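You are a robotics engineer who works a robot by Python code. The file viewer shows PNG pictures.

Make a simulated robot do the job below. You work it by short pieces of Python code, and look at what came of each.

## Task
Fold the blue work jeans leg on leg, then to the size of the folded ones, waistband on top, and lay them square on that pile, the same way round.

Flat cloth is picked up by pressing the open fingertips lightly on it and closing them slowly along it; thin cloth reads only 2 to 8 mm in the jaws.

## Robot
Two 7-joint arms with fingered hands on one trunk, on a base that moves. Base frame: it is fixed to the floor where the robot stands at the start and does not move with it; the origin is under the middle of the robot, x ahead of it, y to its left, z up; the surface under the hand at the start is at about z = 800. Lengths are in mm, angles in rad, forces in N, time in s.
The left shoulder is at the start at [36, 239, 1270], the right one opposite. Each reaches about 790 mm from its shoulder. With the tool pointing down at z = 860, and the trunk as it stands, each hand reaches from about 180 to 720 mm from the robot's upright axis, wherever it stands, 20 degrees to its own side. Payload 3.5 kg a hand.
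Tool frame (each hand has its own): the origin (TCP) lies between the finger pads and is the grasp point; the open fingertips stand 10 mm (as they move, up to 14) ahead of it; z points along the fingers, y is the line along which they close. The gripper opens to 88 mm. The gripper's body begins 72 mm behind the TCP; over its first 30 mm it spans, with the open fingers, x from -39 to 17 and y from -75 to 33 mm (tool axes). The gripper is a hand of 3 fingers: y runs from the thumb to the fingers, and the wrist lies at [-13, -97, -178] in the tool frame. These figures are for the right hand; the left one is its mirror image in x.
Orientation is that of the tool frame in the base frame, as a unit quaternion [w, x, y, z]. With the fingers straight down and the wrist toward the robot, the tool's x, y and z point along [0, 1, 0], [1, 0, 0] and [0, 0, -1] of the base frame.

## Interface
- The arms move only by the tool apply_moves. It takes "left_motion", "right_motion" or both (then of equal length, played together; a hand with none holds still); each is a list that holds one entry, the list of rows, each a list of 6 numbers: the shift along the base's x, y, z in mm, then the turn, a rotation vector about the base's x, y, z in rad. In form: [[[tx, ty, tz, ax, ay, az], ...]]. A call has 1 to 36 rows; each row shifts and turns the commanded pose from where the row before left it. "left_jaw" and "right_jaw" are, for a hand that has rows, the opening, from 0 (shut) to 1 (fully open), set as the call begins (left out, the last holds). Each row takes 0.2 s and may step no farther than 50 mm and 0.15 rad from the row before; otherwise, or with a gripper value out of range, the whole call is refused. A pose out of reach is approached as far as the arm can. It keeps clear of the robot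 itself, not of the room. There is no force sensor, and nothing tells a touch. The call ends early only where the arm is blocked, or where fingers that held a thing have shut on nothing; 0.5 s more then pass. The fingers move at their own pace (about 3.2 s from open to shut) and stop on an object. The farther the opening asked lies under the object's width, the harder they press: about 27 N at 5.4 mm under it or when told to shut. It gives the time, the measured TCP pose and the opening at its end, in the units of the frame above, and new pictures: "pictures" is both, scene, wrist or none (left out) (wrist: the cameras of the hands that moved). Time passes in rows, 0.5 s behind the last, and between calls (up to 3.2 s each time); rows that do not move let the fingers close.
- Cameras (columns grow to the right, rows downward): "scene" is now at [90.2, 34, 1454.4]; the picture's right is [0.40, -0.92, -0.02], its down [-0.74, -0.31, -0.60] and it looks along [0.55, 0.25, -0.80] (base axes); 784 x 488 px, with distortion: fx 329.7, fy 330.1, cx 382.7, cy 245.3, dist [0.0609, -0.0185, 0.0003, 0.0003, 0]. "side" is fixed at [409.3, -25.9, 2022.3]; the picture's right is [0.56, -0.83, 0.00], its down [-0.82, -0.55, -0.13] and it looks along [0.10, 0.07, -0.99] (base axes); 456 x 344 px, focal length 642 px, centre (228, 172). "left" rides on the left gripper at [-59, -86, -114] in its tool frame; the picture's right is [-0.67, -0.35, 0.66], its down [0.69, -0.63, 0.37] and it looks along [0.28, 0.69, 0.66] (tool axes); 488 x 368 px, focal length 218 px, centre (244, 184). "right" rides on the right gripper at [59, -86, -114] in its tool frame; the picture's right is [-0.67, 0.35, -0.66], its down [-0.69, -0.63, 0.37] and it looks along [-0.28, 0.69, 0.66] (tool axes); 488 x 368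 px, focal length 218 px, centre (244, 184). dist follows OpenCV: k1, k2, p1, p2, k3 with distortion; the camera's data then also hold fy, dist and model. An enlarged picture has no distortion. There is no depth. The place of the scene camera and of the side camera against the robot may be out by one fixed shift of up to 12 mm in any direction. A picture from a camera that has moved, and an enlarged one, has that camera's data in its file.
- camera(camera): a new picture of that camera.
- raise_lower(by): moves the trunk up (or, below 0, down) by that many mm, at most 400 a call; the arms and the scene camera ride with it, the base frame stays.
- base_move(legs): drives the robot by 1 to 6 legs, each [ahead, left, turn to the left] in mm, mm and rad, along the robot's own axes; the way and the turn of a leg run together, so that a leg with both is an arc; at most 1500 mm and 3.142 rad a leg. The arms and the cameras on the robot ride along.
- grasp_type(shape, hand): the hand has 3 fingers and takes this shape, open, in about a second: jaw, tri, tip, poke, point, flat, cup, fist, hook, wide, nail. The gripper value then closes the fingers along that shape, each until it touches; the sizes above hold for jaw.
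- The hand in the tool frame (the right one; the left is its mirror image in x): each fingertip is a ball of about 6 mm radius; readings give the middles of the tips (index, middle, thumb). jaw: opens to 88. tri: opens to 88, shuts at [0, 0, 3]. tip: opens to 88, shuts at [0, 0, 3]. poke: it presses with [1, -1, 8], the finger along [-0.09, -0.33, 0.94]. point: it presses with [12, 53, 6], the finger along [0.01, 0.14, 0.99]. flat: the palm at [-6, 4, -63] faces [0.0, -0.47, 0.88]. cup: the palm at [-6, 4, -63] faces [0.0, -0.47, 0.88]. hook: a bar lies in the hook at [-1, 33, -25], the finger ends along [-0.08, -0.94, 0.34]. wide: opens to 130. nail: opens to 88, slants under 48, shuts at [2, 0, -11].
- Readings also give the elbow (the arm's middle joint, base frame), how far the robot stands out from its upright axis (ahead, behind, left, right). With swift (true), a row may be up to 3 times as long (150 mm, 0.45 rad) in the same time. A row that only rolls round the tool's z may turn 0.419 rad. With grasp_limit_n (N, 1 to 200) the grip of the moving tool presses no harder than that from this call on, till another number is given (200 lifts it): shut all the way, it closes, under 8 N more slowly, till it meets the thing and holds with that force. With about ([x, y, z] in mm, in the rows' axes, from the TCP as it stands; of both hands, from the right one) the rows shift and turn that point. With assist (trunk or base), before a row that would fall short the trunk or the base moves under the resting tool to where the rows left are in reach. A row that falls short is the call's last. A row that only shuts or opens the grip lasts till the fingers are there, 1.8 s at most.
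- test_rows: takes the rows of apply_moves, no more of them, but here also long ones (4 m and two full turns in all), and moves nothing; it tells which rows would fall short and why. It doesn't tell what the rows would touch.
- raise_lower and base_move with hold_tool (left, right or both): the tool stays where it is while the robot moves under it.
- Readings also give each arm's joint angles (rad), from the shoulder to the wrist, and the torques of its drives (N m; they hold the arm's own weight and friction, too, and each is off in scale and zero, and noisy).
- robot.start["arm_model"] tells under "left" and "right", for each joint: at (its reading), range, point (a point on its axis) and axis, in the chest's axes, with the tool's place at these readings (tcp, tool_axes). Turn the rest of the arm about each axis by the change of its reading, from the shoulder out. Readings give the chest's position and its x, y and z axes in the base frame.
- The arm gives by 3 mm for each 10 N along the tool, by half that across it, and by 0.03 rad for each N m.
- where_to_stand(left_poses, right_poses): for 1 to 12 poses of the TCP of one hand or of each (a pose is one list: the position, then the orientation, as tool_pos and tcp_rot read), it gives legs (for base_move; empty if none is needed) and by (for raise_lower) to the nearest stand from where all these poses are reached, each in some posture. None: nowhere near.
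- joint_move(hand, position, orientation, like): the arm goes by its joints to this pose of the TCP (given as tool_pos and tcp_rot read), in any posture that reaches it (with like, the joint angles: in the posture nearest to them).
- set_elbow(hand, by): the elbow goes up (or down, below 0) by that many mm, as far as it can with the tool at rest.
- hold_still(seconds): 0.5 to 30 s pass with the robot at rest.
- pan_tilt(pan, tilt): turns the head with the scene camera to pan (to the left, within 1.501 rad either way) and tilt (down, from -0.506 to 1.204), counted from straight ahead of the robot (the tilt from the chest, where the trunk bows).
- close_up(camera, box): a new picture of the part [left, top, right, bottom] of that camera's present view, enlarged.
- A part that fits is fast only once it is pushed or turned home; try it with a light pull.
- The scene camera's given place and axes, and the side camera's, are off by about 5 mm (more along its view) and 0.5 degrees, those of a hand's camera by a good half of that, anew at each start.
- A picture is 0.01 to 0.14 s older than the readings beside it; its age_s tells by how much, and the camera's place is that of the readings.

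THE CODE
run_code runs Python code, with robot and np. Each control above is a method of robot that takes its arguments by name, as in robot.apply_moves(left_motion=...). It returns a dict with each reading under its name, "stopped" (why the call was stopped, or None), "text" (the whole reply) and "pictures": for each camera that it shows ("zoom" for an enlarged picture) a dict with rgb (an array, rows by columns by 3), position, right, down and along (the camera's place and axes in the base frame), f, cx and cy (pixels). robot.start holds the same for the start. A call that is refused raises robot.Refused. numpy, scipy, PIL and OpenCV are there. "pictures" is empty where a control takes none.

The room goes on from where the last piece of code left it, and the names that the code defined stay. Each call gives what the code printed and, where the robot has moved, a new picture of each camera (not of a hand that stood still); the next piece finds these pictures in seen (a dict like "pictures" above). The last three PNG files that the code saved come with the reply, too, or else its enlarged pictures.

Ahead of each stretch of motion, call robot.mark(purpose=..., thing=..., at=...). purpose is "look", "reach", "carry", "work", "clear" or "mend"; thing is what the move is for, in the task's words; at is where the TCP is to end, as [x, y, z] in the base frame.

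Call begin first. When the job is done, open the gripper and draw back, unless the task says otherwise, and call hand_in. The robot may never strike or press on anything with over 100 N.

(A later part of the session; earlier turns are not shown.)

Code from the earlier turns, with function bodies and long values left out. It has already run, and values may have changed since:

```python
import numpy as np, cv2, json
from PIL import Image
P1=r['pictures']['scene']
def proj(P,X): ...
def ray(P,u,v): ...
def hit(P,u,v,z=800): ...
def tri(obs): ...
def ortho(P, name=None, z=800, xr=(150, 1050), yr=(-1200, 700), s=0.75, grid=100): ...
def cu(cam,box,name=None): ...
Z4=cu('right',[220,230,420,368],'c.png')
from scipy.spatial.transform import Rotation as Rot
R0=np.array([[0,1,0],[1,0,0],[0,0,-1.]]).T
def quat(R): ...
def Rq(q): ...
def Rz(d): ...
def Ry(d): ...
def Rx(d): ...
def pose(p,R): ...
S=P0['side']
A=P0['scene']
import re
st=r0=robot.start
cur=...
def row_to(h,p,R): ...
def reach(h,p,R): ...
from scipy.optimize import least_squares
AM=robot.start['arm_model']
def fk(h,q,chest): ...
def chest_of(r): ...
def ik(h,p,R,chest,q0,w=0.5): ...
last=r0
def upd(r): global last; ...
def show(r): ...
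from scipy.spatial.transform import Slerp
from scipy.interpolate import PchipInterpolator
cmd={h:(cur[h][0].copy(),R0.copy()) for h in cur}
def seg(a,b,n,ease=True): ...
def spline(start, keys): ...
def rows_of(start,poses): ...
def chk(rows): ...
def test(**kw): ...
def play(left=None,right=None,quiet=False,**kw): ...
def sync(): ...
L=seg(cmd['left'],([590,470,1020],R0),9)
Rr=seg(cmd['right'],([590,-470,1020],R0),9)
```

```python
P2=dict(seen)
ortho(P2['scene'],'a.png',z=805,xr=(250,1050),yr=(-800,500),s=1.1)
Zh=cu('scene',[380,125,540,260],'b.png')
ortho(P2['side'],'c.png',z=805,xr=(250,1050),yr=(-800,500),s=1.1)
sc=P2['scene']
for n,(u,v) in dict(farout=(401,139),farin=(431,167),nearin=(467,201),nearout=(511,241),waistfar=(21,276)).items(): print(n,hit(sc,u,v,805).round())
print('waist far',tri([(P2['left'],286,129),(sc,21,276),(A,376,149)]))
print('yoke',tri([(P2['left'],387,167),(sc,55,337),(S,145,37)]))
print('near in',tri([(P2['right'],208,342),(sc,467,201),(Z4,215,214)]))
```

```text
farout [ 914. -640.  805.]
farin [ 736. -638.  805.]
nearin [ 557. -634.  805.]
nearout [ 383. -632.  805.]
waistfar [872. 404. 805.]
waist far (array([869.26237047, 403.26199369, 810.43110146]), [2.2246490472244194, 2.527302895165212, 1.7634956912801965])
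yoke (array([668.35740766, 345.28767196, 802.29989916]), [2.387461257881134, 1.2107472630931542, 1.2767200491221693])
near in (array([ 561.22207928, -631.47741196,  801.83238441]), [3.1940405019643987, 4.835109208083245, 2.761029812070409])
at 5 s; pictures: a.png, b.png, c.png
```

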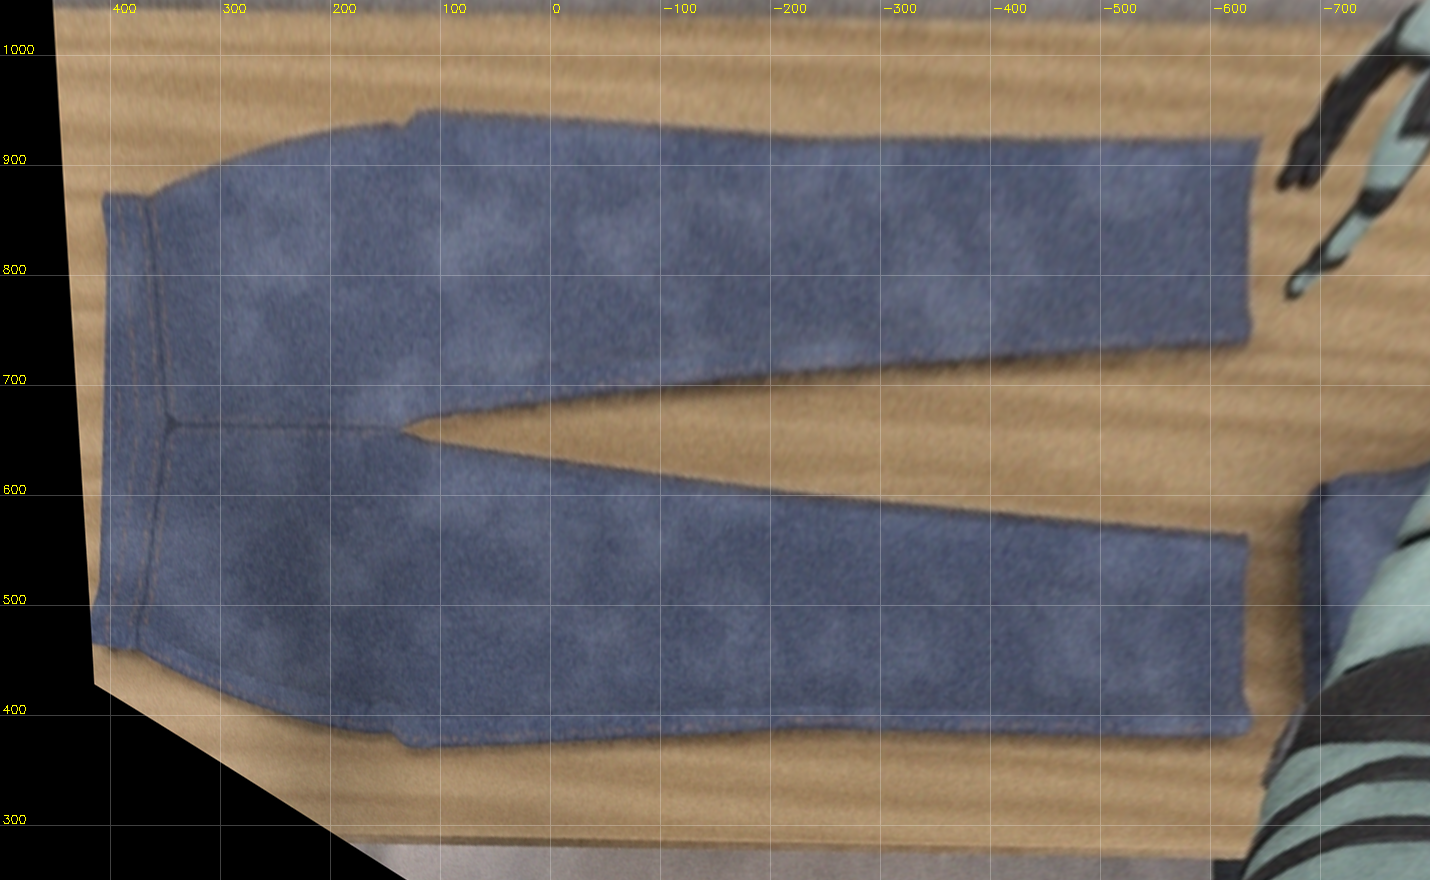

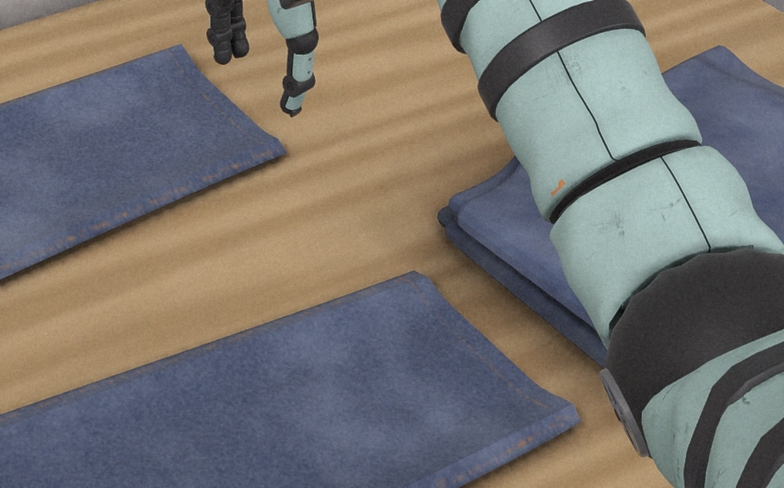

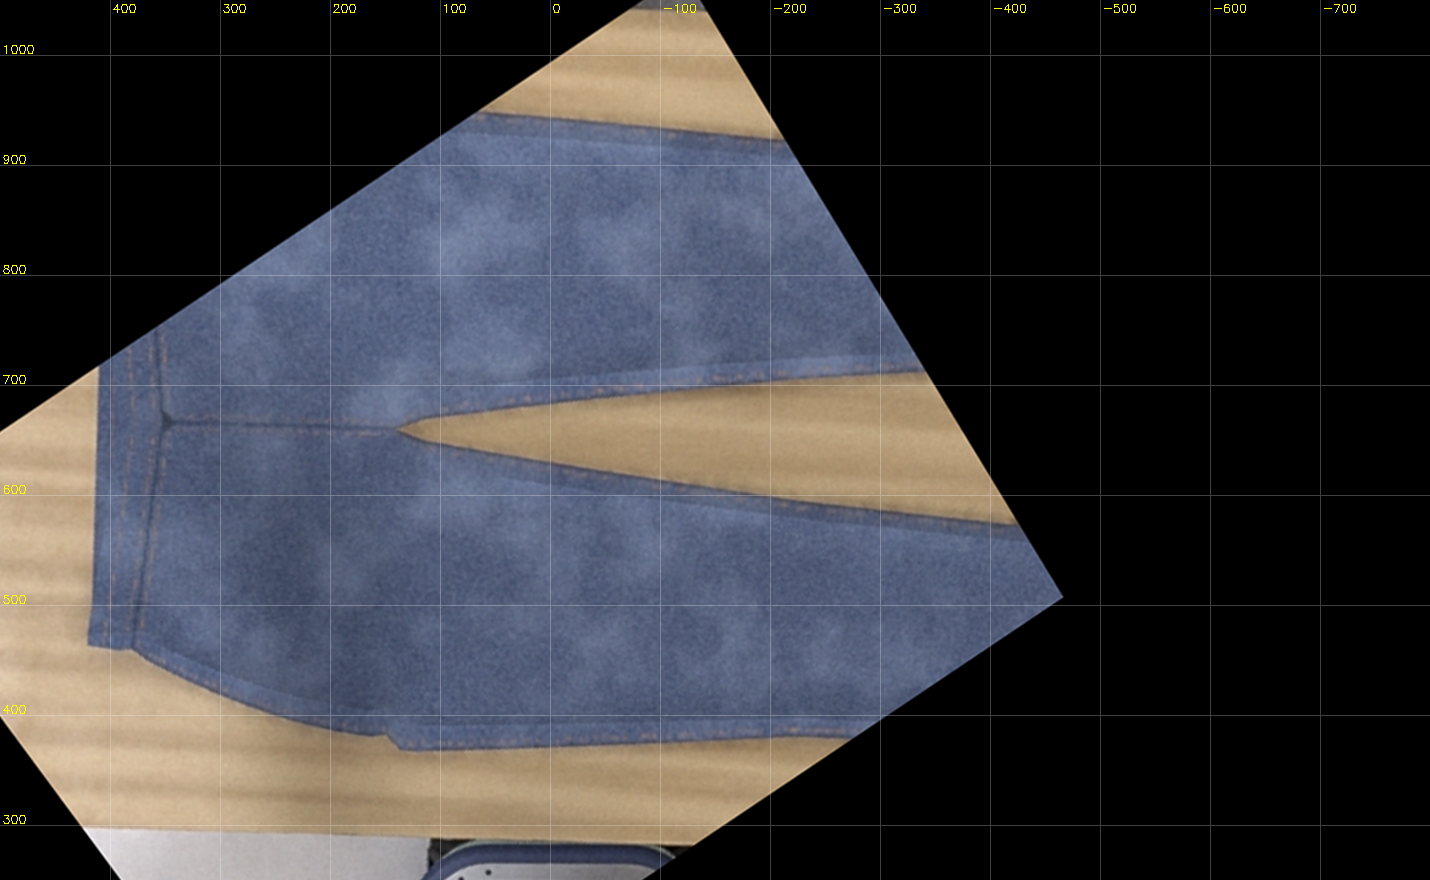

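```python
robot.mark(purpose="reach",thing="far leg of the blue work jeans",at=[590,-470,1020])
r=robot.raise_lower(by=-220,hold_tool='both');upd(r);show(r)
C220=chest_of(r)
```

```text
t 8.4 stopped None base [-0.2, -0.1, -0.006] chest [60.6, 0.0, 1034.7] [ 0.957  0.    -0.29 ] travel [-119.0, 335.0] out [650.0, 240.0, 560.0, 550.0]
left [588.6, 470.1, 1023.5] z [ 0.  0. -1.] y [1. 0. 0.] w 54.5 elb [290.1, 481.0, 995.0] q [1.112, 1.199, 0.154, 1.445, 1.836, -2.243, 0.887] tq [7.28, 10.56, 3.62, 0.62, -0.17, 0.36, 0.14]
right [589.0, -469.4, 1023.1] z [ 0.  0. -1.] y [1. 0. 0.] w 53.8 elb [298.0, -475.0, 988.0] q [1.124, 1.154, 0.195, 1.445, 1.822, -2.311, 0.906] tq [8.95, 7.32, 4.09, 1.5, -0.05, 0.44, -0.03]
at 8 s; pictures: scene, side
```

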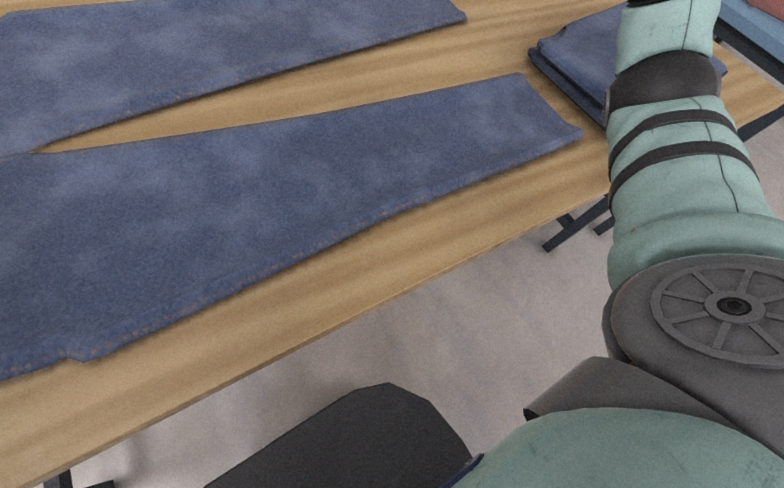

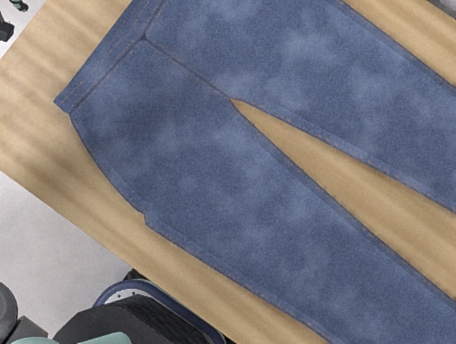

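```python
P3=dict(seen);sc=P3['scene'];print(sc['position'])
Z8=cu('side',[0,230,260,344],'a.png')
for z in (700,750,773,800,850):
    print(z,hit(sc,355,389,z).round(),hit(sc,388,382,z).round(),hit(sc,210,485,z).round(),'side',hit(P3['side'],140,293,z).round(),hit(P3['side'],200,331,z).round())
def chest_at(pitch,hipz,bx=0,by=0):
    R=Rot.from_euler('y',pitch).as_matrix();return np.array([bx-28,by,hipz])+R@np.array([0,0,303.]),R
qR=np.array(last['right_joint angles'])
for pitch,hz in ((0.294,745),(0.45,720),(0.6,715),(0.75,715)):
    out=[]
    for x in (760,780,800,820,840,860,880):
        q,e1,e2=ik('right',np.array([x,-460,803]),R0,chest_at(pitch,hz),qR,0.1);out.append(round(e1))
    print(pitch,chest_at(pitch,hz)[0].round(),out)
for x in (780,810,830,850):
    t=reach('right',[x,-470,803],R0);print(x,t[t.find('('):][:200])
```

```text
[ 209.5  -46.2 1196. ]
700 [217. -94. 700.] [ 202. -138.  700.] [213.  95. 700.] side [244.  78. 700.] [250. -65. 700.]
750 [216. -89. 750.] [ 203. -129.  750.] [213.  81. 750.] side [251.  74. 750.] [256. -64. 750.]
773 [216. -87. 773.] [ 203. -125.  773.] [213.  74. 773.] side [253.  72. 773.] [259. -63. 773.]
800 [216. -85. 800.] [ 204. -120.  800.] [213.  66. 800.] side [257.  70. 800.] [262. -62. 800.]
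850 [215. -80. 850.] [ 204. -111.  850.] [212.  52. 850.] side [263.  66. 850.] [268. -61. 850.]
0.294 [  60.    0. 1035.] [3, 14, 25, 37, 49, 62, 76]
0.45 [104.   0. 993.] [0, 0, 0, 10, 20, 31, 43]
0.6 [143.   0. 965.] [0, 0, 0, 0, 0, 10, 21]
0.75 [179.   0. 937.] [0, 0, 0, 0, 0, 0, 4]
780 (row 1: the arm is stretched; short by 40.0 mm and 0.0 rad; the last pose is in reach with the trunk moved by -50.0 mm; with assist the robot looks for a place from which the rows are in reach)
810 (row 1: the arm is stretched; short by 79.0 mm and 0.0 rad; no clear posture reaches the last pose from here; it does with the base 200.0 mm ahead and 0.0 to the left; with assist the robot looks for 
830 (row 1: the arm is stretched; short by 104.0 mm and 0.0 rad; no clear posture reaches the last pose from here; it does with the base 200.0 mm ahead and 0.0 to the left; with assist the robot looks for
850 (row 1: the arm is stretched; short by 127.0 mm and 0.0 rad; no clear posture reaches the last pose from here; it does with the base 200.0 mm ahead and 0.0 to the left; with assist the robot looks for
at 8 s; pictures: scene, side, a.png
```

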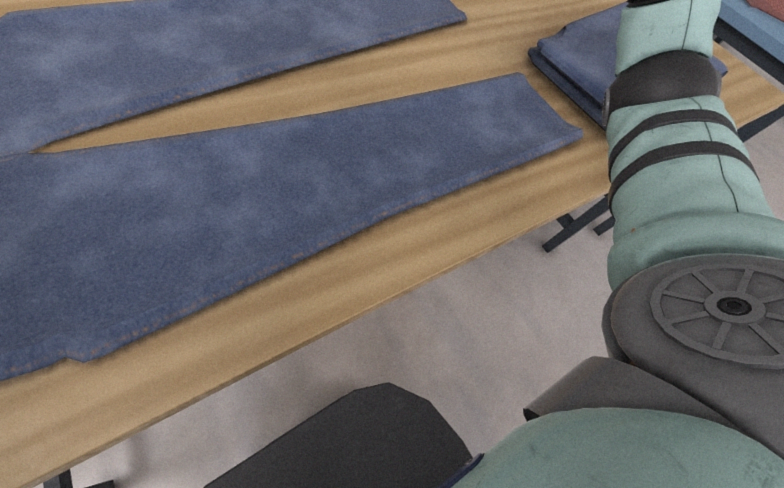

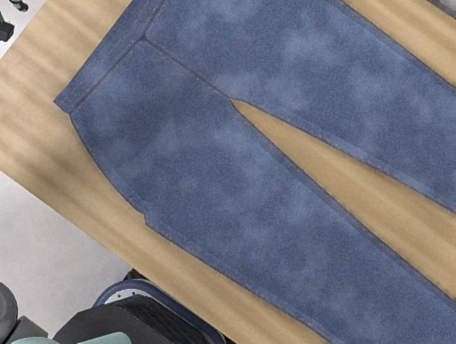

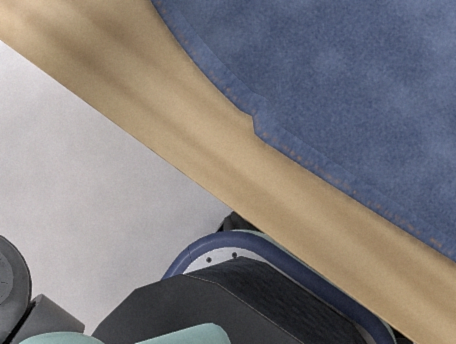

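```python
def mirror(P):
    Q=dict(P);m=np.array([1,-1,1.])
    for k in ('position','right','down','along'): Q[k]=P[k]*m
    return Q
Z9=cu('side',[50,265,200,344],'a.png')
M=mirror(P3['scene'])
for a in [(215,293),(180,277),(135,290),(240,257),(200,268)]:
    for b in [(355,389),(388,382),(430,400)]:
        X,e=tri([(Z8,*a),(M,*b)]);print(a,b,X.round(),np.round(e[0],1))
Z10=cu('scene',[180,350,520,488],'b.png')
Z11=cu('scene',[500,150,784,330],'c.png')
```

```text
(215, 293) (355, 389) [215.  74. 860.] 4.7
(215, 293) (388, 382) [216.  79. 931.] 19.1
(215, 293) (430, 400) [ 230.   57. 1121.] 29.9
(180, 277) (355, 389) [215.  89. 905.] 14.2
(180, 277) (388, 382) [205. 111. 839.] 1.2
(180, 277) (430, 400) [200. 108. 929.] 22.0
(135, 290) (355, 389) [ 216.   81. 1094.] 24.9
(135, 290) (388, 382) [202. 104. 981.] 17.7
(135, 290) (430, 400) [169. 141. 842.] 0.2
(240, 257) (355, 389) [220. 100. 565.] 7.2
(240, 257) (388, 382) [225. 100. 771.] 32.8
(240, 257) (430, 400) [ 252.   48. 1167.] 46.1
(200, 268) (355, 389) [216.  95. 791.] 9.0
(200, 268) (388, 382) [209. 115. 776.] 10.9
(200, 268) (430, 400) [217.  91. 992.] 31.6
at 8 s; pictures: a.png, b.png, c.png
```

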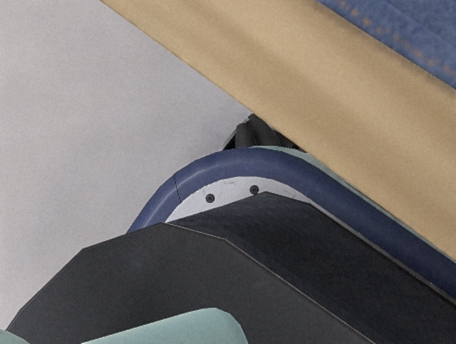

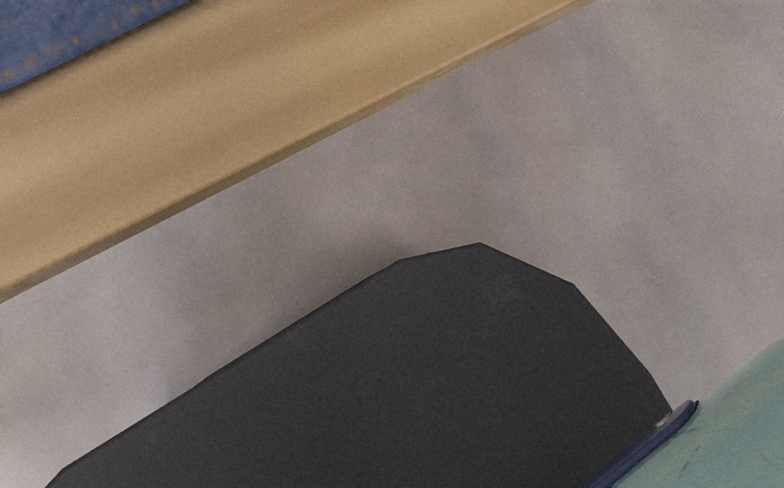

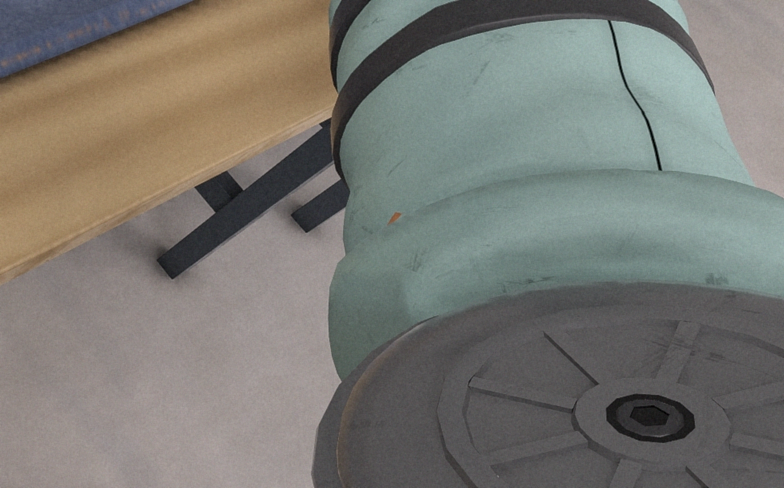

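```python
def okr(h,p,R):
    t=reach(h,p,R)
    if t.startswith('every'): return '0'
    m=re.search(r'in reach with the trunk moved by (-?[\d.]+)',t)
    if m: return m.group(1)
    if 'no clear posture' in t: return None
    return t[-150:]
def maxx(h,y,R,lo=740,hi=960,z=803):
    res=None
    while hi-lo>6:
        m=(lo+hi)/2;o=okr(h,[m,y,z],R)
        if o: lo=m;res=o
        else: hi=m
    return round(lo),res
for name,R in [('vert0',R0),('vert-20',Rz(-20)@R0),('t15',Rz(-20)@Ry(-15)@R0),('t30',Rz(-20)@Ry(-30)@R0),('t50',Rz(-20)@Ry(-50)@R0),('yaw90 t30',Ry(-30)@Rz(-90)@R0),('yaw90 t45',Ry(-45)@Rz(-90)@R0),('yaw60 t30',Rz(30)@Ry(-30)@Rz(-90)@R0),('yaw60 t45',Rz(30)@Ry(-45)@Rz(-90)@R0)]:
    print(name,[maxx('right',y,R) for y in (-240,-400,-500)])
```

```text
vert0 [(860, '-100.0'), (833, '-100.0'), (788, '-100.0')]
vert-20 [(857, '-100.0'), (840, '-100.0'), (805, '-100.0')]
t15 [(902, '-100.0'), (888, '-100.0'), (853, '-100.0')]
t30 [(932, '-100.0'), (922, '-100.0'), (891, '-100.0')]
t50 [(953, '-100.0'), (943, '-100.0'), (915, '-100.0')]
yaw90 t30 [(860, '-100.0'), (860, '-100.0'), (840, '-100.0')]
yaw90 t45 [(895, '-100.0'), (898, '-100.0'), (878, '-100.0')]
yaw60 t30 [(902, '-100.0'), (884, '-100.0'), (853, '-100.0')]
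yaw60 t45 [(932, '-100.0'), (912, '-100.0'), (878, '-100.0')]
at 8 s; pictures: scene, side
```

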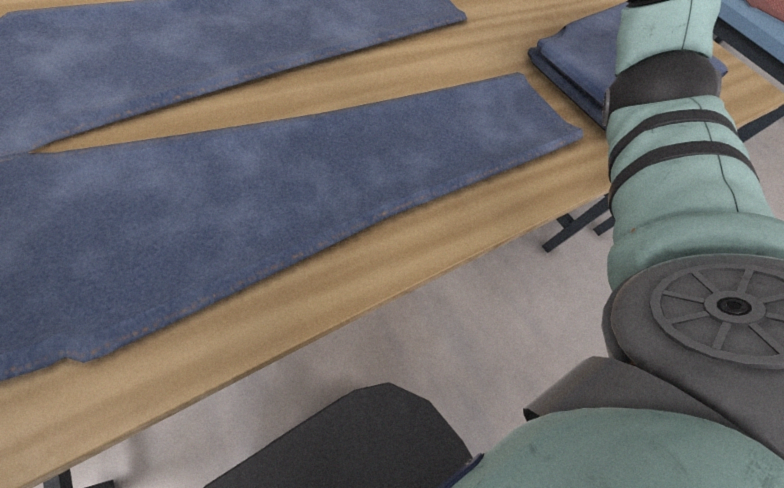

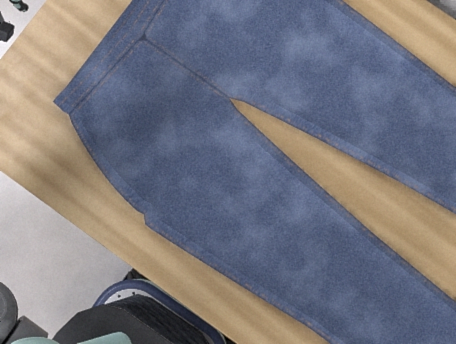

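```python
r=robot.raise_lower(by=-100,hold_tool='both');upd(r);show(r)
C320=chest_of(r)
Z9=cu('side',[50,255,230,344],'a.png')
P4={'scene':robot.camera(camera='scene')['pictures']['scene']}
print(P4['scene']['position'])
```

```text
t 10.6 stopped None base [-0.3, -0.1, -0.006] chest [117.1, 0.0, 909.5] [ 0.879  0.    -0.476] travel [-19.0, 435.0] out [650.0, 250.0, 560.0, 560.0]
left [588.5, 469.3, 1023.2] z [ 0.  0. -1.] y [1. 0. 0.] w 54.5 elb [328.0, 487.0, 965.0] q [1.731, 1.508, -0.138, 1.319, 2.271, -2.525, 1.126] tq [5.55, 6.34, 3.3, -0.04, -0.18, 0.29, 0.05]
right [588.4, -469.5, 1022.3] z [-0.  0. -1.] y [ 1.  0. -0.] w 53.8 elb [331.0, -486.0, 962.0] q [1.721, 1.491, -0.106, 1.321, 2.274, -2.56, 1.148] tq [7.18, 4.68, 4.3, 0.47, -0.14, 0.26, -0.04]
[ 295.3  -46.2 1037.6]
at 11 s; pictures: scene, side, a.png
```

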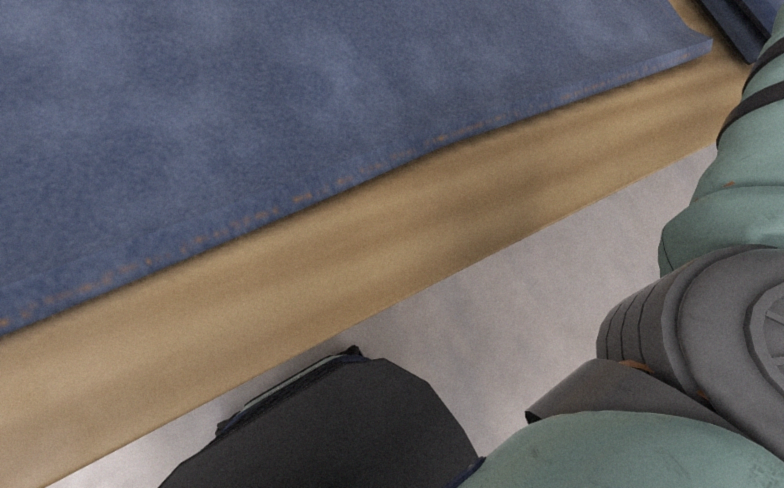

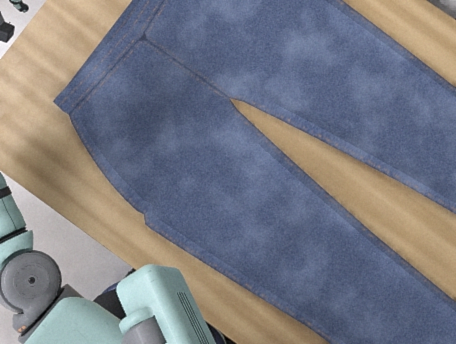

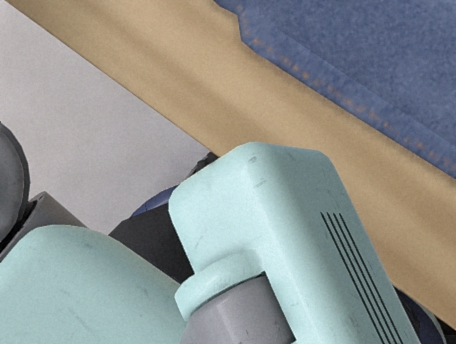

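```python
sc=P4['scene']
for z in (700,750,800):
    print(z,'cover',hit(sc,340,366,z).round(),hit(sc,383,358,z).round(),hit(sc,225,432,z).round(),'edge',hit(sc,350,327,z).round(),hit(sc,50,486,z).round(),hit(sc,700,150,z).round())
# table height from the near edge seen by the low and the high camera
for z in (790,795,800,805): print(z,'hem corner',hit(sc,711,40,z).round(),hit(P2['scene'],511,241,z).round(),hit(P3['scene'],582,130,z).round())
print(tri([(sc,711,40),(P2['scene'],511,241),(P3['scene'],582,130)]))
sync()
def maxx0(h,y,R,lo=740,hi=980,z=803):
    while hi-lo>4:
        m=(lo+hi)/2;o=okr(h,[m,y,z],R)
        if o=='0': lo=m
        else: hi=m
    return round(lo)
for name,R in [('vert0',R0),('t15',Rz(-20)@Ry(-15)@R0),('yaw90 t45',Ry(-45)@Rz(-90)@R0),('yaw75 t40',Rz(15)@Ry(-40)@Rz(-90)@R0),('yaw60 t30',Rz(30)@Ry(-30)@Rz(-90)@R0),('yaw60 t45',Rz(30)@Ry(-45)@Rz(-90)@R0),('yaw45 t35',Rz(45)@Ry(-35)@Rz(-90)@R0)]:
    print(name,[maxx0('right',y,R) for y in (-400,-450,-500,-550)])
```

```text
700 cover [257. -76. 700.] [ 243. -116.  700.] [258.  30. 700.] edge [ 284. -100.  700.] [288. 140. 700.] [ 273. -720.  700.]
750 cover [262. -71. 750.] [ 250. -106.  750.] [264.  18. 750.] edge [286. -92. 750.] [289. 112. 750.] [ 276. -620.  750.]
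800 cover [268. -67. 800.] [258. -96. 800.] [269.   7. 800.] edge [288. -84. 800.] [290.  85. 800.] [ 279. -520.  800.]
790 hem corner [ 400. -696.  790.] [ 390. -646.  790.] [ 401. -668.  790.]
795 hem corner [ 398. -683.  795.] [ 387. -641.  795.] [ 399. -661.  795.]
800 hem corner [ 396. -670.  800.] [ 385. -637.  800.] [ 396. -653.  800.]
805 hem corner [ 394. -657.  805.] [ 383. -632.  805.] [ 394. -645.  805.]
(array([ 385.43759495, -625.43470074,  815.88509222]), [3.7304883457004934, 6.815284213047515, 3.2048251264109933])
vert0 [830, 811, 789, 759]
t15 [886, 871, 852, 830]
yaw90 t45 [898, 890, 875, 860]
yaw75 t40 [901, 890, 875, 852]
yaw60 t30 [886, 871, 852, 826]
yaw60 t45 [912, 898, 875, 849]
yaw45 t35 [886, 868, 845, 815]
at 11 s; pictures: scene, side
```

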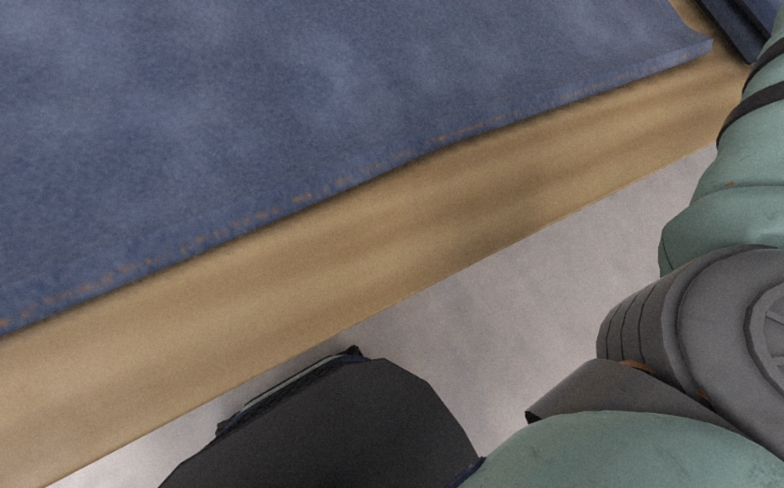

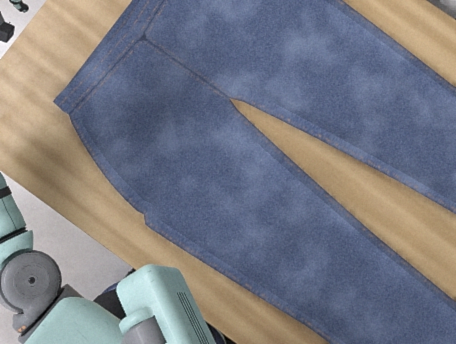

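```python
robot.mark(purpose="reach",thing="far leg of the blue work jeans",at=[588,-620,1022])
r=robot.base_move(legs=[[-1,-150,0]]);upd(r);show(r);sync()
r=robot.pan_tilt(pan=0.0,tilt=0.08);upd(r)
```

```text
t 12.4 stopped None base [-0.7, -149.5, -0.003] chest [116.8, -152.1, 909.3] [ 0.879  0.001 -0.477] travel [-20.0, 434.0] out [650.0, 250.0, 560.0, 560.0]
left [588.8, 317.2, 1022.3] z [-0.  0. -1.] y [ 1.  0. -0.] w 54.5 elb [327.0, 336.0, 964.0] q [1.728, 1.506, -0.134, 1.321, 2.267, -2.524, 1.124] tq [5.47, 6.75, 3.57, 0.54, -0.09, 0.14, 0.17]
right [588.7, -621.8, 1020.8] z [-0.  0. -1.] y [ 1.  0. -0.] w 53.8 elb [330.0, -637.0, 961.1] q [1.719, 1.489, -0.105, 1.321, 2.272, -2.56, 1.148] tq [7.63, 4.74, 4.09, 0.93, 0.02, 0.24, 0.07]
at 14 s; pictures: scene, right, left, side
```

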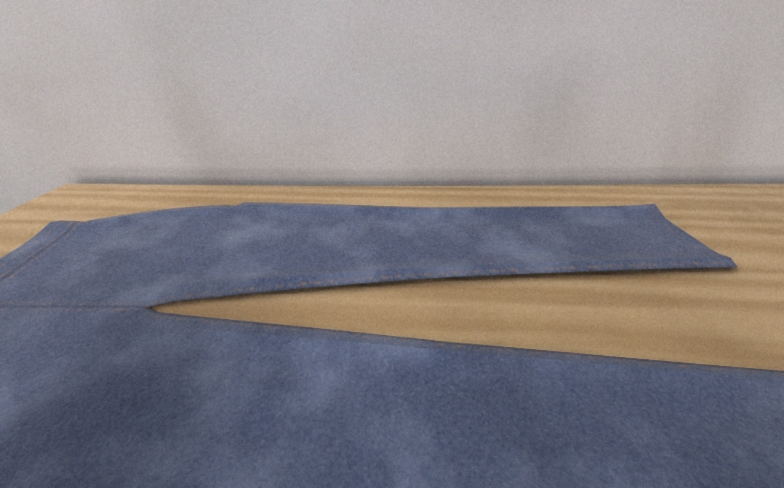

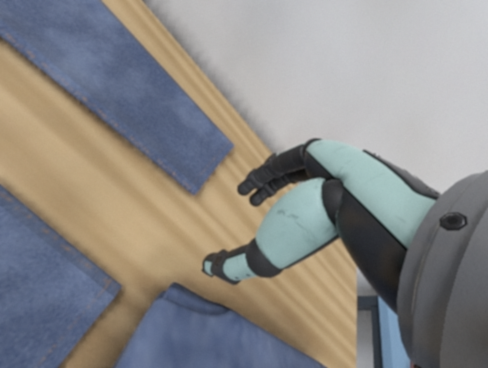

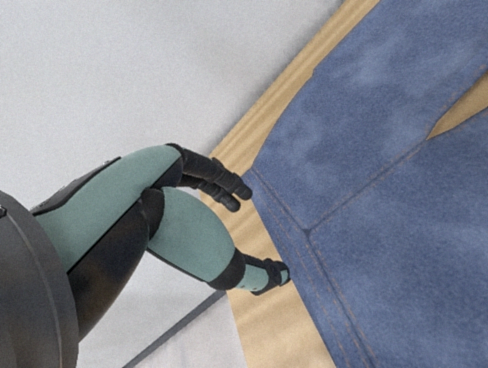

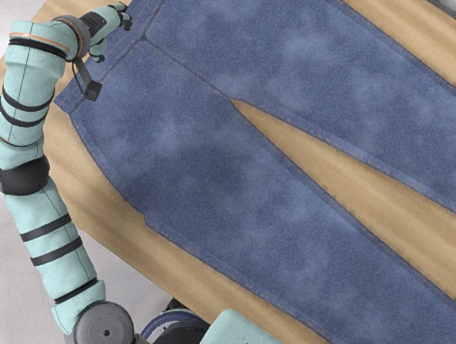

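```python
P5=dict(seen);sc=P5['scene']
print('far out',tri([(P5['right'],233,147),(sc,655,205),(P2['scene'],401,139)]))
print('far in',tri([(P5['right'],197,194),(sc,737,266),(P2['scene'],431,167)]))
print('near in',tri([(P5['right'],121,288),(P2['scene'],467,201),(P2['right'],208,342)]))
print('waist far',tri([(P2['left'],286,129),(sc,50,222),(P2['scene'],21,276)]))
print('yoke',tri([(P2['left'],387,167),(P5['left'],307,232),(S,145,37)]))
print('crotch',tri([(P5['left'],427,139),(sc,148,308),(S,231,98)]))
print('table corner',tri([(P2['left'],224,136),(sc,68,184),(A,360,115)]))
def mir(R):
    m=np.diag([1,-1,1.]);return m@R@np.diag([-1,1,1.])
RgR=Rz(15)@Ry(-45)@Rz(-90)@R0; RgL=mir(RgR)
print(RgR.round(2),RgL.round(2))
def sim(h,poses,chest=None,q=None,every=1):
    chest=chest or chest_of(last);q=np.array(last[h+'_joint angles']) if q is None else q
    for i,(p,R) in enumerate(poses):
        q,e1,e2=ik(h,np.array(p),R,chest,q,2.0)
        if i%every==0 or i==len(poses)-1:
            pts=fk(h,q,chest)[2];print(h,i,np.round(p),'e',round(e1,1),round(e2,2),'elb',pts[3].round(),'wr',pts[5].round(),q.round(2))
    return q
L=seg(cmd['left'],([835,372,850],RgL),14);Rr=seg(cmd['right'],([870,-603,850],RgR),14)
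test(left=L+seg(L[-1],([850,373,803],RgL),3),right=Rr+seg(Rr[-1],([888,-604,803],RgR),3))
sim('right',Rr+seg(Rr[-1],([888,-604,803],RgR),3),every=4);
```

```text
far out (array([ 893.08050555, -626.63816189,  823.52950769]), [3.6963212949734454, 4.78325952788331, 2.4665065669979653])
far in (array([ 731.60506979, -629.37960366,  814.82192901]), [1.2164046880129975, 2.5804336623811133, 3.7960775695173234])
near in (array([ 556.86496279, -626.74227773,  807.59536287]), [1.540918607593629, 4.365336850561149, 4.224664196425745])
waist far (array([864.62273928, 402.2376687 , 812.91429942]), [3.4742151425868255, 3.0341914672523758, 2.7200042255686014])
yoke (array([668.0139949 , 346.17098861, 800.39233908]), [1.7095718304065888, 1.3790568309720757, 1.9737709260543186])
crotch (array([662.16877917, 135.66626872, 802.17997206]), [2.424967925202643, 2.888558309527597, 1.0570412727687541])
table corner (array([1057.84667551,  540.86412824,  794.83060782]), [8.147263512155996, 5.977012157945919, 13.27160636592422])
[[ 0.68  0.26  0.68]
 [ 0.18 -0.97  0.18]
 [ 0.71  0.   -0.71]] [[-0.68  0.26  0.68]
 [ 0.18  0.97 -0.18]
 [-0.71  0.   -0.71]]
{'left_motion': (27.2, 0.133, 17), 'right_motion': (29.3, 0.133, 17)}
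every row is in reach
left fingertips at the last pose, as now bent (base frame): [[864.0, 405.0, 803.0], [853.0, 407.0, 794.0], [843.0, 342.0, 800.0]]
right fingertips at the last pose, as now bent (base frame): [[902.0, -632.0, 804.0], [892.0, -636.0, 795.0], [881.0, -571.0, 802.0]]
right 0 [ 601. -621. 1013.] e 0.0 0.0 elb [ 341. -635.  949.] wr [ 500. -634. 1189.] [ 1.67  1.45 -0.05  1.33  2.17 -2.5   1.15]
right 4 [ 680. -616.  965.] e 0.0 0.0 elb [ 370. -617.  899.] wr [ 552. -619. 1122.] [ 1.52  1.27  0.06  1.34  1.65 -2.15  1.25]
right 8 [ 779. -609.  905.] e 0.0 0.0 elb [ 402. -583.  862.] wr [ 628. -586. 1039.] [ 1.5   1.08 -0.04  1.22  1.11 -1.73  1.56]
right 12 [ 858. -604.  857.] e 0.0 0.0 elb [ 439. -531.  862.] wr [ 702. -550.  976.] [ 1.63  0.9  -0.18  0.88  0.69 -1.42  1.89]
right 16 [ 888. -604.  803.] e 0.0 0.0 elb [ 454. -503.  866.] wr [ 733. -545.  920.] [ 1.69  0.82 -0.27  0.59  0.56 -1.14  1.9 ]
at 14 s; pictures: scene, side
```

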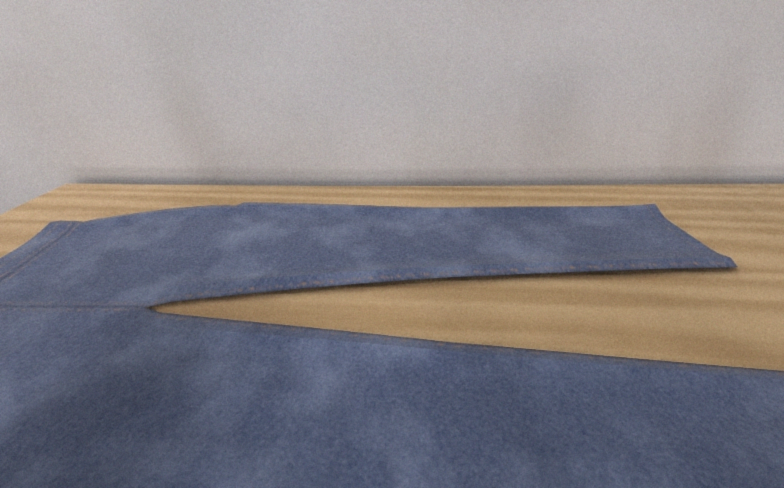

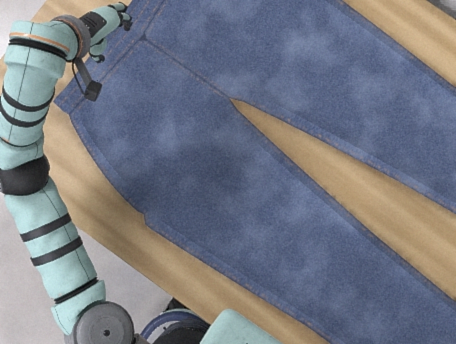

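```python
st0={h:(np.array(st[h+'_tool_pos']),R0) for h in ('left','right')}
sim('right',seg(st0['right'],([590,-470,1020],R0),9),chest_of(st),np.array(st['right_joint angles']),every=8)
print('real [223,-419,1116] [0.689, 0.731, 0.133, 1.169, 1.15, -1.576, 0.3]')
sim('left',seg(st0['left'],([590,470,1020],R0),9),chest_of(st),np.array(st['left_joint angles']),every=8)
print('real [219,427,1121] [0.682, 0.77, 0.079, 1.176, 1.189, -1.546, 0.321]')
def ik_el(h,p,R,chest,q0,ez):
    lo,hi=np.array(AM[h]['range']).T
    def f(q):
        pp,RR,pts=fk(h,q,chest)
        return np.r_[pp-p,200*Rot.from_matrix(RR@R.T).as_rotvec(),0.2*(q-q0),0.1*(pts[3][2]-ez)]
    s=least_squares(f,np.clip(q0,lo+.031,hi-.031),bounds=(lo+.03,hi-.03))
    e=f(s.x);return s.x,np.linalg.norm(e[:3]),fk(h,s.x,chest)[2][3]
q=np.array(last['right_joint angles'])
for ez in (860,900,950,1000):
    for p,R in (Rr[0],Rr[6],([888,-604,803],RgR)):
        qq,e,el=ik_el('right',np.array(p),R,chest_of(last),q,ez);print(ez,np.round(p),qq.round(2),round(e,1),el.round())
```

```text
right 0 [ 423. -242. 1047.] e 0.0 0.0 elb [ 157. -393. 1038.] wr [ 326. -255. 1225.] [ 0.39  0.58 -0.13  2.27  1.31 -2.31  1.4 ]
right 8 [ 590. -470. 1020.] e 0.0 0.0 elb [ 225. -419. 1118.] wr [ 493. -483. 1198.] [ 0.7   0.73  0.12  1.15  1.15 -1.55  0.29]
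real [223,-419,1116] [0.689, 0.731, 0.133, 1.169, 1.15, -1.576, 0.3]
left 0 [ 504.  209. 1118.] e 0.0 0.0 elb [ 253.  376. 1109.] wr [ 407.  221. 1296.] [ 0.78  0.61 -0.25  1.97  1.45 -2.35  1.51]
left 8 [ 590.  470. 1020.] e 0.0 0.0 elb [ 221.  427. 1123.] wr [ 493.  483. 1198.] [ 0.69  0.77  0.06  1.15  1.19 -1.52  0.31]
real [219,427,1121] [0.682, 0.77, 0.079, 1.176, 1.189, -1.546, 0.321]
860 [ 601. -621. 1013.] [ 1.67  1.31  0.13  1.33  2.25 -2.83  1.36] 0.7 [ 368. -618.  933.]
860 [ 729. -612.  935.] [ 1.51  1.04  0.2   1.31  1.25 -2.06  1.34] 0.0 [ 405. -579.  860.]
860 [ 888 -604  803] [ 1.68  0.77 -0.09  0.59  0.42 -1.15  1.84] 0.0 [ 456. -494.  860.]
900 [ 601. -621. 1013.] [ 1.67  1.32  0.13  1.33  2.25 -2.83  1.36] 0.3 [ 368. -618.  933.]
900 [ 729. -612.  935.] [ 1.5   1.31 -0.17  1.31  1.47 -1.78  1.41] 0.0 [ 365. -622.  900.]
900 [ 888 -604  803] [ 1.82  0.98 -0.99  0.6   1.03 -1.02  2.09] 0.0 [ 447. -523.  900.]
950 [ 601. -621. 1013.] [ 1.67  1.45 -0.05  1.33  2.17 -2.49  1.14] 0.0 [ 340. -635.  950.]
950 [ 729. -612.  935.] [ 1.69  1.53 -0.65  1.32  1.63 -1.5   1.41] 0.0 [ 334. -639.  950.]
950 [ 888 -604  803] [ 2.11  1.   -1.98  0.6   1.62 -0.75  2.18] 0.0 [ 449. -512.  950.]
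1000 [ 601. -621. 1013.] [ 2.01  1.73 -0.78  1.35  2.23 -1.99  0.88] 0.0 [ 284. -651. 1000.]
1000 [ 729. -612.  935.] [ 2.18  1.64 -1.39  1.34  1.75 -1.25  1.39] 0.0 [ 314. -637. 1000.]
1000 [ 888 -604  803] [ 2.24  0.91 -2.54  0.61  2.05 -0.57  2.11] 0.6 [ 455. -491.  970.]
at 14 s; pictures: none, as the robot has not moved
```

```python
RgR=Rot.from_rotvec(np.radians(-5)*np.array([np.cos(np.radians(15)),np.sin(np.radians(15)),0])*-1).as_matrix()@Rz(15)@Ry(-42)@Rz(-90)@R0
tips=np.array(last['right_fingertips']);print(tips,(tips@RgR.T).round(1))
RgR2=Rot.from_rotvec(np.radians(-5)*np.array([np.cos(np.radians(15)),np.sin(np.radians(15)),0])).as_matrix()@Rz(15)@Ry(-42)@Rz(-90)@R0
print((tips@RgR2.T).round(1))
RgR=RgR2;RgL=mir(RgR)
Rtop=Ry(-40)@R0
for h,G,Rg,T in (('right',[880,-603,805],RgR,[670,-582,975]),('left',[848,373,805],RgL,[675,352,965])):
    q=np.array(last[h+'_joint angles']);q,e,el=ik_el(h,cmd[h][0],R0,chest_of(last),q,1005);print(q.round(2),el.round())
    G=np.array(G,float)
    p=seg(cmd[h],(G+[-15,0,50],Rg),14);p+=seg(p[-1],(G,Rg),3);p+=seg(p[-1],(T,Rtop),12)
    sim(h,p,q=q,every=4)
```

```text
[[  5.4  32.5   4.1]
 [ -9.6  32.7   2.7]
 [ -0.1 -33.1   2.6]] [[ 14.9 -29.6  -2.3]
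 [  3.1 -32.1 -11.2]
 [ -7.   32.4   0.9]]
[[ 14.9 -29.5   3.4]
 [  3.5 -33.6  -5.5]
 [ -6.9  32.1  -4.9]]
[ 2.08  1.74 -0.83  1.35  2.28 -2.05  0.85] [ 280. -651. 1005.]
right 0 [ 601. -621. 1014.] e 0.0 0.0 elb [ 281. -651. 1002.] wr [ 499. -633. 1189.] [ 2.06  1.74 -0.84  1.35  2.23 -1.97  0.87]
right 4 [ 678. -616.  967.] e 0.0 0.0 elb [ 299. -649.  986.] wr [ 549. -614. 1124.] [ 1.91  1.68 -0.89  1.39  1.88 -1.56  1.14]
right 8 [ 775. -609.  909.] e 0.0 0.0 elb [ 355. -624.  956.] wr [ 625. -576. 1041.] [ 1.84  1.47 -0.97  1.28  1.42 -1.33  1.71]
right 12 [ 853. -604.  862.] e 0.0 0.0 elb [ 419. -566.  927.] wr [ 701. -539.  979.] [ 1.86  1.17 -1.04  0.94  1.11 -1.26  2.14]
right 16 [ 880. -603.  805.] e 0.0 0.0 elb [ 441. -533.  903.] wr [ 728. -533.  920.] [ 1.82  1.02 -1.08  0.72  1.   -1.1   2.17]
right 20 [ 818. -597.  855.] e 0.0 0.0 elb [ 370. -616.  928.] wr [ 647. -542.  950.] [ 1.74  1.39 -1.09  1.33  0.95 -1.1   2.09]
right 24 [ 732. -588.  925.] e 0.0 0.0 elb [ 275. -662.  974.] wr [ 546. -570. 1002.] [ 1.73  1.78 -1.08  1.74  0.98 -0.83  1.62]
right 28 [ 670. -582.  975.] e 0.0 0.0 elb [ 208. -669. 1000.] wr [ 482. -595. 1049.] [ 1.77  2.01 -1.05  1.86  1.3  -0.59  0.95]
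[ 2.08  1.73 -0.82  1.35  2.28 -2.06  0.86] [ 282.  349. 1005.]
left 0 [ 599.  320. 1015.] e 0.0 0.0 elb [ 281.  350. 1002.] wr [ 498.  331. 1190.] [ 2.05  1.73 -0.82  1.35  2.23 -1.98  0.87]
left 4 [668. 335. 968.] e 0.0 0.0 elb [287. 352. 987.] wr [ 539.  334. 1125.] [ 1.89  1.72 -0.88  1.37  1.91 -1.54  1.08]
left 8 [754. 355. 909.] e 0.0 0.0 elb [329. 339. 959.] wr [ 604.  322. 1042.] [ 1.78  1.57 -0.96  1.27  1.49 -1.25  1.59]
left 12 [822. 371. 862.] e 0.0 0.0 elb [387. 300. 929.] wr [670. 305. 979.] [ 1.78  1.32 -1.01  0.98  1.17 -1.16  2.02]
left 16 [848. 373. 805.] e 0.0 0.0 elb [410. 276. 904.] wr [696. 303. 920.] [ 1.74  1.19 -1.05  0.8   1.07 -1.02  2.06]
left 20 [797. 367. 852.] e 0.0 0.0 elb [340. 336. 931.] wr [626. 312. 947.] [ 1.65  1.51 -1.05  1.28  0.99 -0.92  1.93]
left 24 [726. 358. 918.] e 0.0 0.0 elb [254. 366. 977.] wr [540. 339. 995.] [ 1.63  1.85 -1.07  1.58  1.07 -0.58  1.37]
left 28 [675. 352. 965.] e 0.0 0.0 elb [ 202.  368. 1001.] wr [ 486.  365. 1039.] [ 1.69  2.04 -1.09  1.66  1.69 -0.4   0.42]
at 14 s; pictures: none, as the robot has not moved
```

```python
robot.mark(purpose="reach",thing="far leg of the blue work jeans",at=[868,-600,850])
r=robot.set_elbow(hand='right',by=45);upd(r)
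r=robot.set_elbow(hand='left',by=42);upd(r);show(r);sync()
L=seg(cmd['left'],([836,371,850],RgL),14);Rr=seg(cmd['right'],([868,-600,850],RgR),14)
test(left=L,right=Rr)
if min(r['left_elbow'][2],r['right_elbow'][2])>990:
    r=play(L,Rr)
```

```text
t 16.4 stopped None base [-0.7, -149.2, -0.003] chest [116.4, -150.9, 909.2] [ 0.879  0.    -0.477] travel [-20.0, 434.0] out [650.0, 250.0, 570.0, 570.0]
left [588.2, 318.7, 1021.8] z [-0.  0. -1.] y [ 1.  0. -0.] w 54.5 elb [282.0, 348.0, 1001.0] q [2.019, 1.714, -0.719, 1.339, 2.283, -2.11, 0.883] tq [5.06, 3.28, 5.13, -0.72, -0.23, 0.35, 0.13]
right [588.5, -620.1, 1021.4] z [-0.  0. -1.] y [ 1.  0. -0.] w 53.8 elb [282.0, -650.0, 1001.0] q [2.023, 1.717, -0.726, 1.34, 2.285, -2.105, 0.881] tq [6.07, 2.27, 5.63, -0.29, -0.08, 0.4, -0.01]
{'left_motion': (27.2, 0.129, 14), 'right_motion': (29.2, 0.129, 14)}
every row is in reach
left fingertips at the last pose, as now bent (base frame): [[850.0, 401.0, 853.0], [839.0, 403.0, 845.0], [829.0, 339.0, 845.0]]
right fingertips at the last pose, as now bent (base frame): [[882.0, -630.0, 853.0], [871.0, -635.0, 845.0], [861.0, -569.0, 845.0]]
left err [0.7 0.1 0. ] rot [ 0.003  0.    -0.   ] w 54.5
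right err [-0.1 -0.3 -0.8] rot [0.001 0.003 0.004] w 53.8
t 20.3 stopped None base [-0.7, -149.2, -0.003] chest [118.2, -150.8, 908.5] [ 0.878  0.    -0.479] travel [-20.0, 434.0] out [890.0, 250.0, 580.0, 510.0]
left [836.7, 371.1, 850.0] z [ 0.66 -0.11 -0.74] y [0.26 0.96 0.09] w 54.5 elb [397.0, 288.0, 916.0] q [1.747, 1.246, -0.908, 0.909, 1.082, -1.182, 2.054] tq [8.92, 7.98, 4.89, 0.38, -0.47, 0.23, 0.05]
right [867.9, -600.3, 849.2] z [ 0.66  0.11 -0.74] y [ 0.26 -0.96  0.09] w 53.8 elb [429.0, -549.0, 911.0] q [1.812, 1.077, -0.888, 0.857, 0.99, -1.286, 2.159] tq [13.28, 5.42, 5.46, 0.76, -0.35, 0.28, -0.05]
>> left joints allow a turn about the tool's z of: [0.873, -0.349]
>> right joints allow a turn about the tool's z of: [0.349, -1.047]
at 20 s; pictures: scene, right, left, side
```

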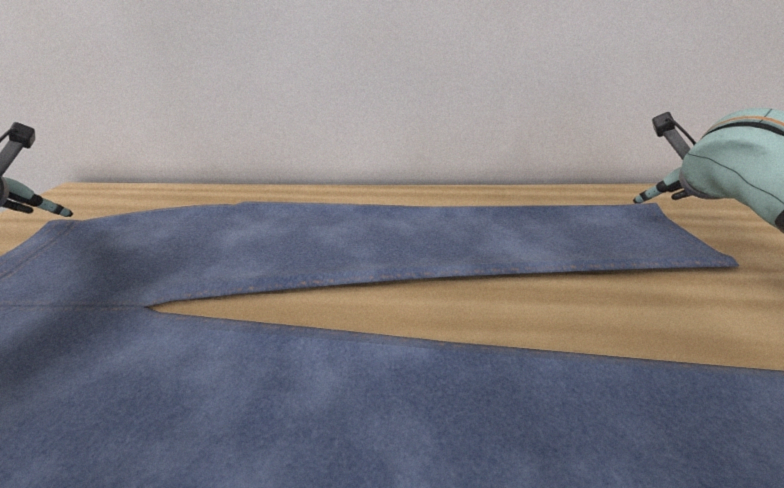

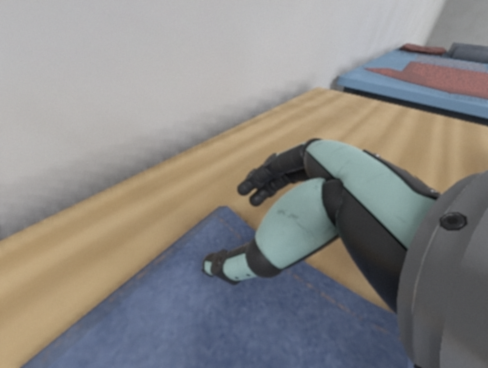

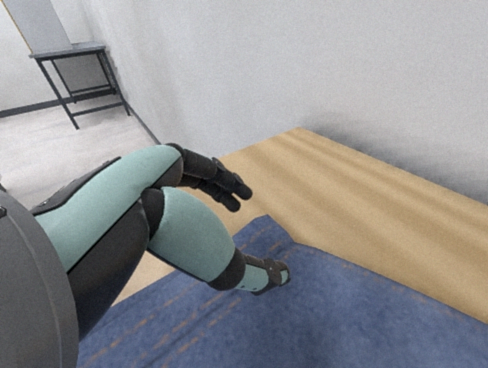

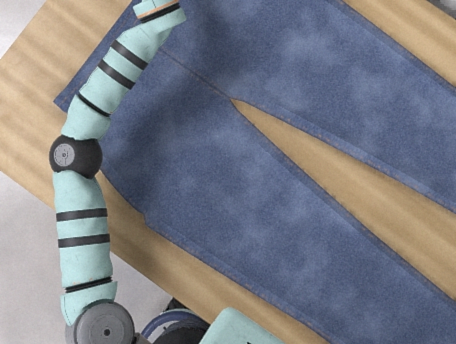

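```python
P6=dict(seen)
print('far out',tri([(P5['right'],233,147),(P6['right'],223,206)]))
print('far out+sc',tri([(P5['right'],233,147),(P6['right'],223,206),(P2['scene'],401,139)]))
print('waist far',tri([(P2['left'],286,129),(P6['left'],268,214)]))
print('waist notch',tri([(P2['left'],301,116),(P6['left'],295,242),(P5['left'],252,166)]))
print('table corner L',tri([(P2['left'],224,136),(P6['left'],300,127)]))
print('table corner L',tri([(P2['left'],224,136),(P6['left'],300,127),(A,360,115)]))
print('table corner R',tri([(P6['right'],321,88),(P2['scene'],501,88),(P1,501,88)]))
ia=ortho(P6['right'],None,z=808,xr=(760,960),yr=(-700,-500),s=3,grid=20)
ib=ortho(P6['left'],None,z=808,xr=(760,960),yr=(270,470),s=3,grid=20)
Image.fromarray(np.hstack([ib,ia])).save('a.png')
cu('right',[170,150,330,300],'b.png');cu('left',[190,160,350,310],'c.png');
```

```text
far out (array([ 904.8507186 , -632.71155673,  814.30276304]), [3.7832926746738615, 3.7832926746738758])
far out+sc (array([ 904.96105848, -633.12571554,  813.35795621]), [3.4263815912265336, 4.19790502926956, 1.1092319615809099])
waist far (array([878.06224974, 403.05520626, 806.63572251]), [0.8901865493507789, 0.8901865493507893])
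waist notch (array([875.40051622, 363.3077671 , 804.21401489]), [1.410910397301147, 1.7282632433918632, 0.3215349308297974])
table corner L (array([1066.28621526,  537.9058401 ,  798.00575334]), [0.04197408094769814, 0.04197408094804095])
table corner L (array([1056.7601356 ,  539.7435463 ,  797.27095073]), [6.4794196608619155, 8.241172250827919, 14.400883885967975])
table corner R (array([ 1004.84097009, -1193.37779997,   809.29779478]), [1.521003341390795, 0.5834719689801083, 1.0054529778045393])
at 20 s; pictures: a.png, b.png, c.png
```

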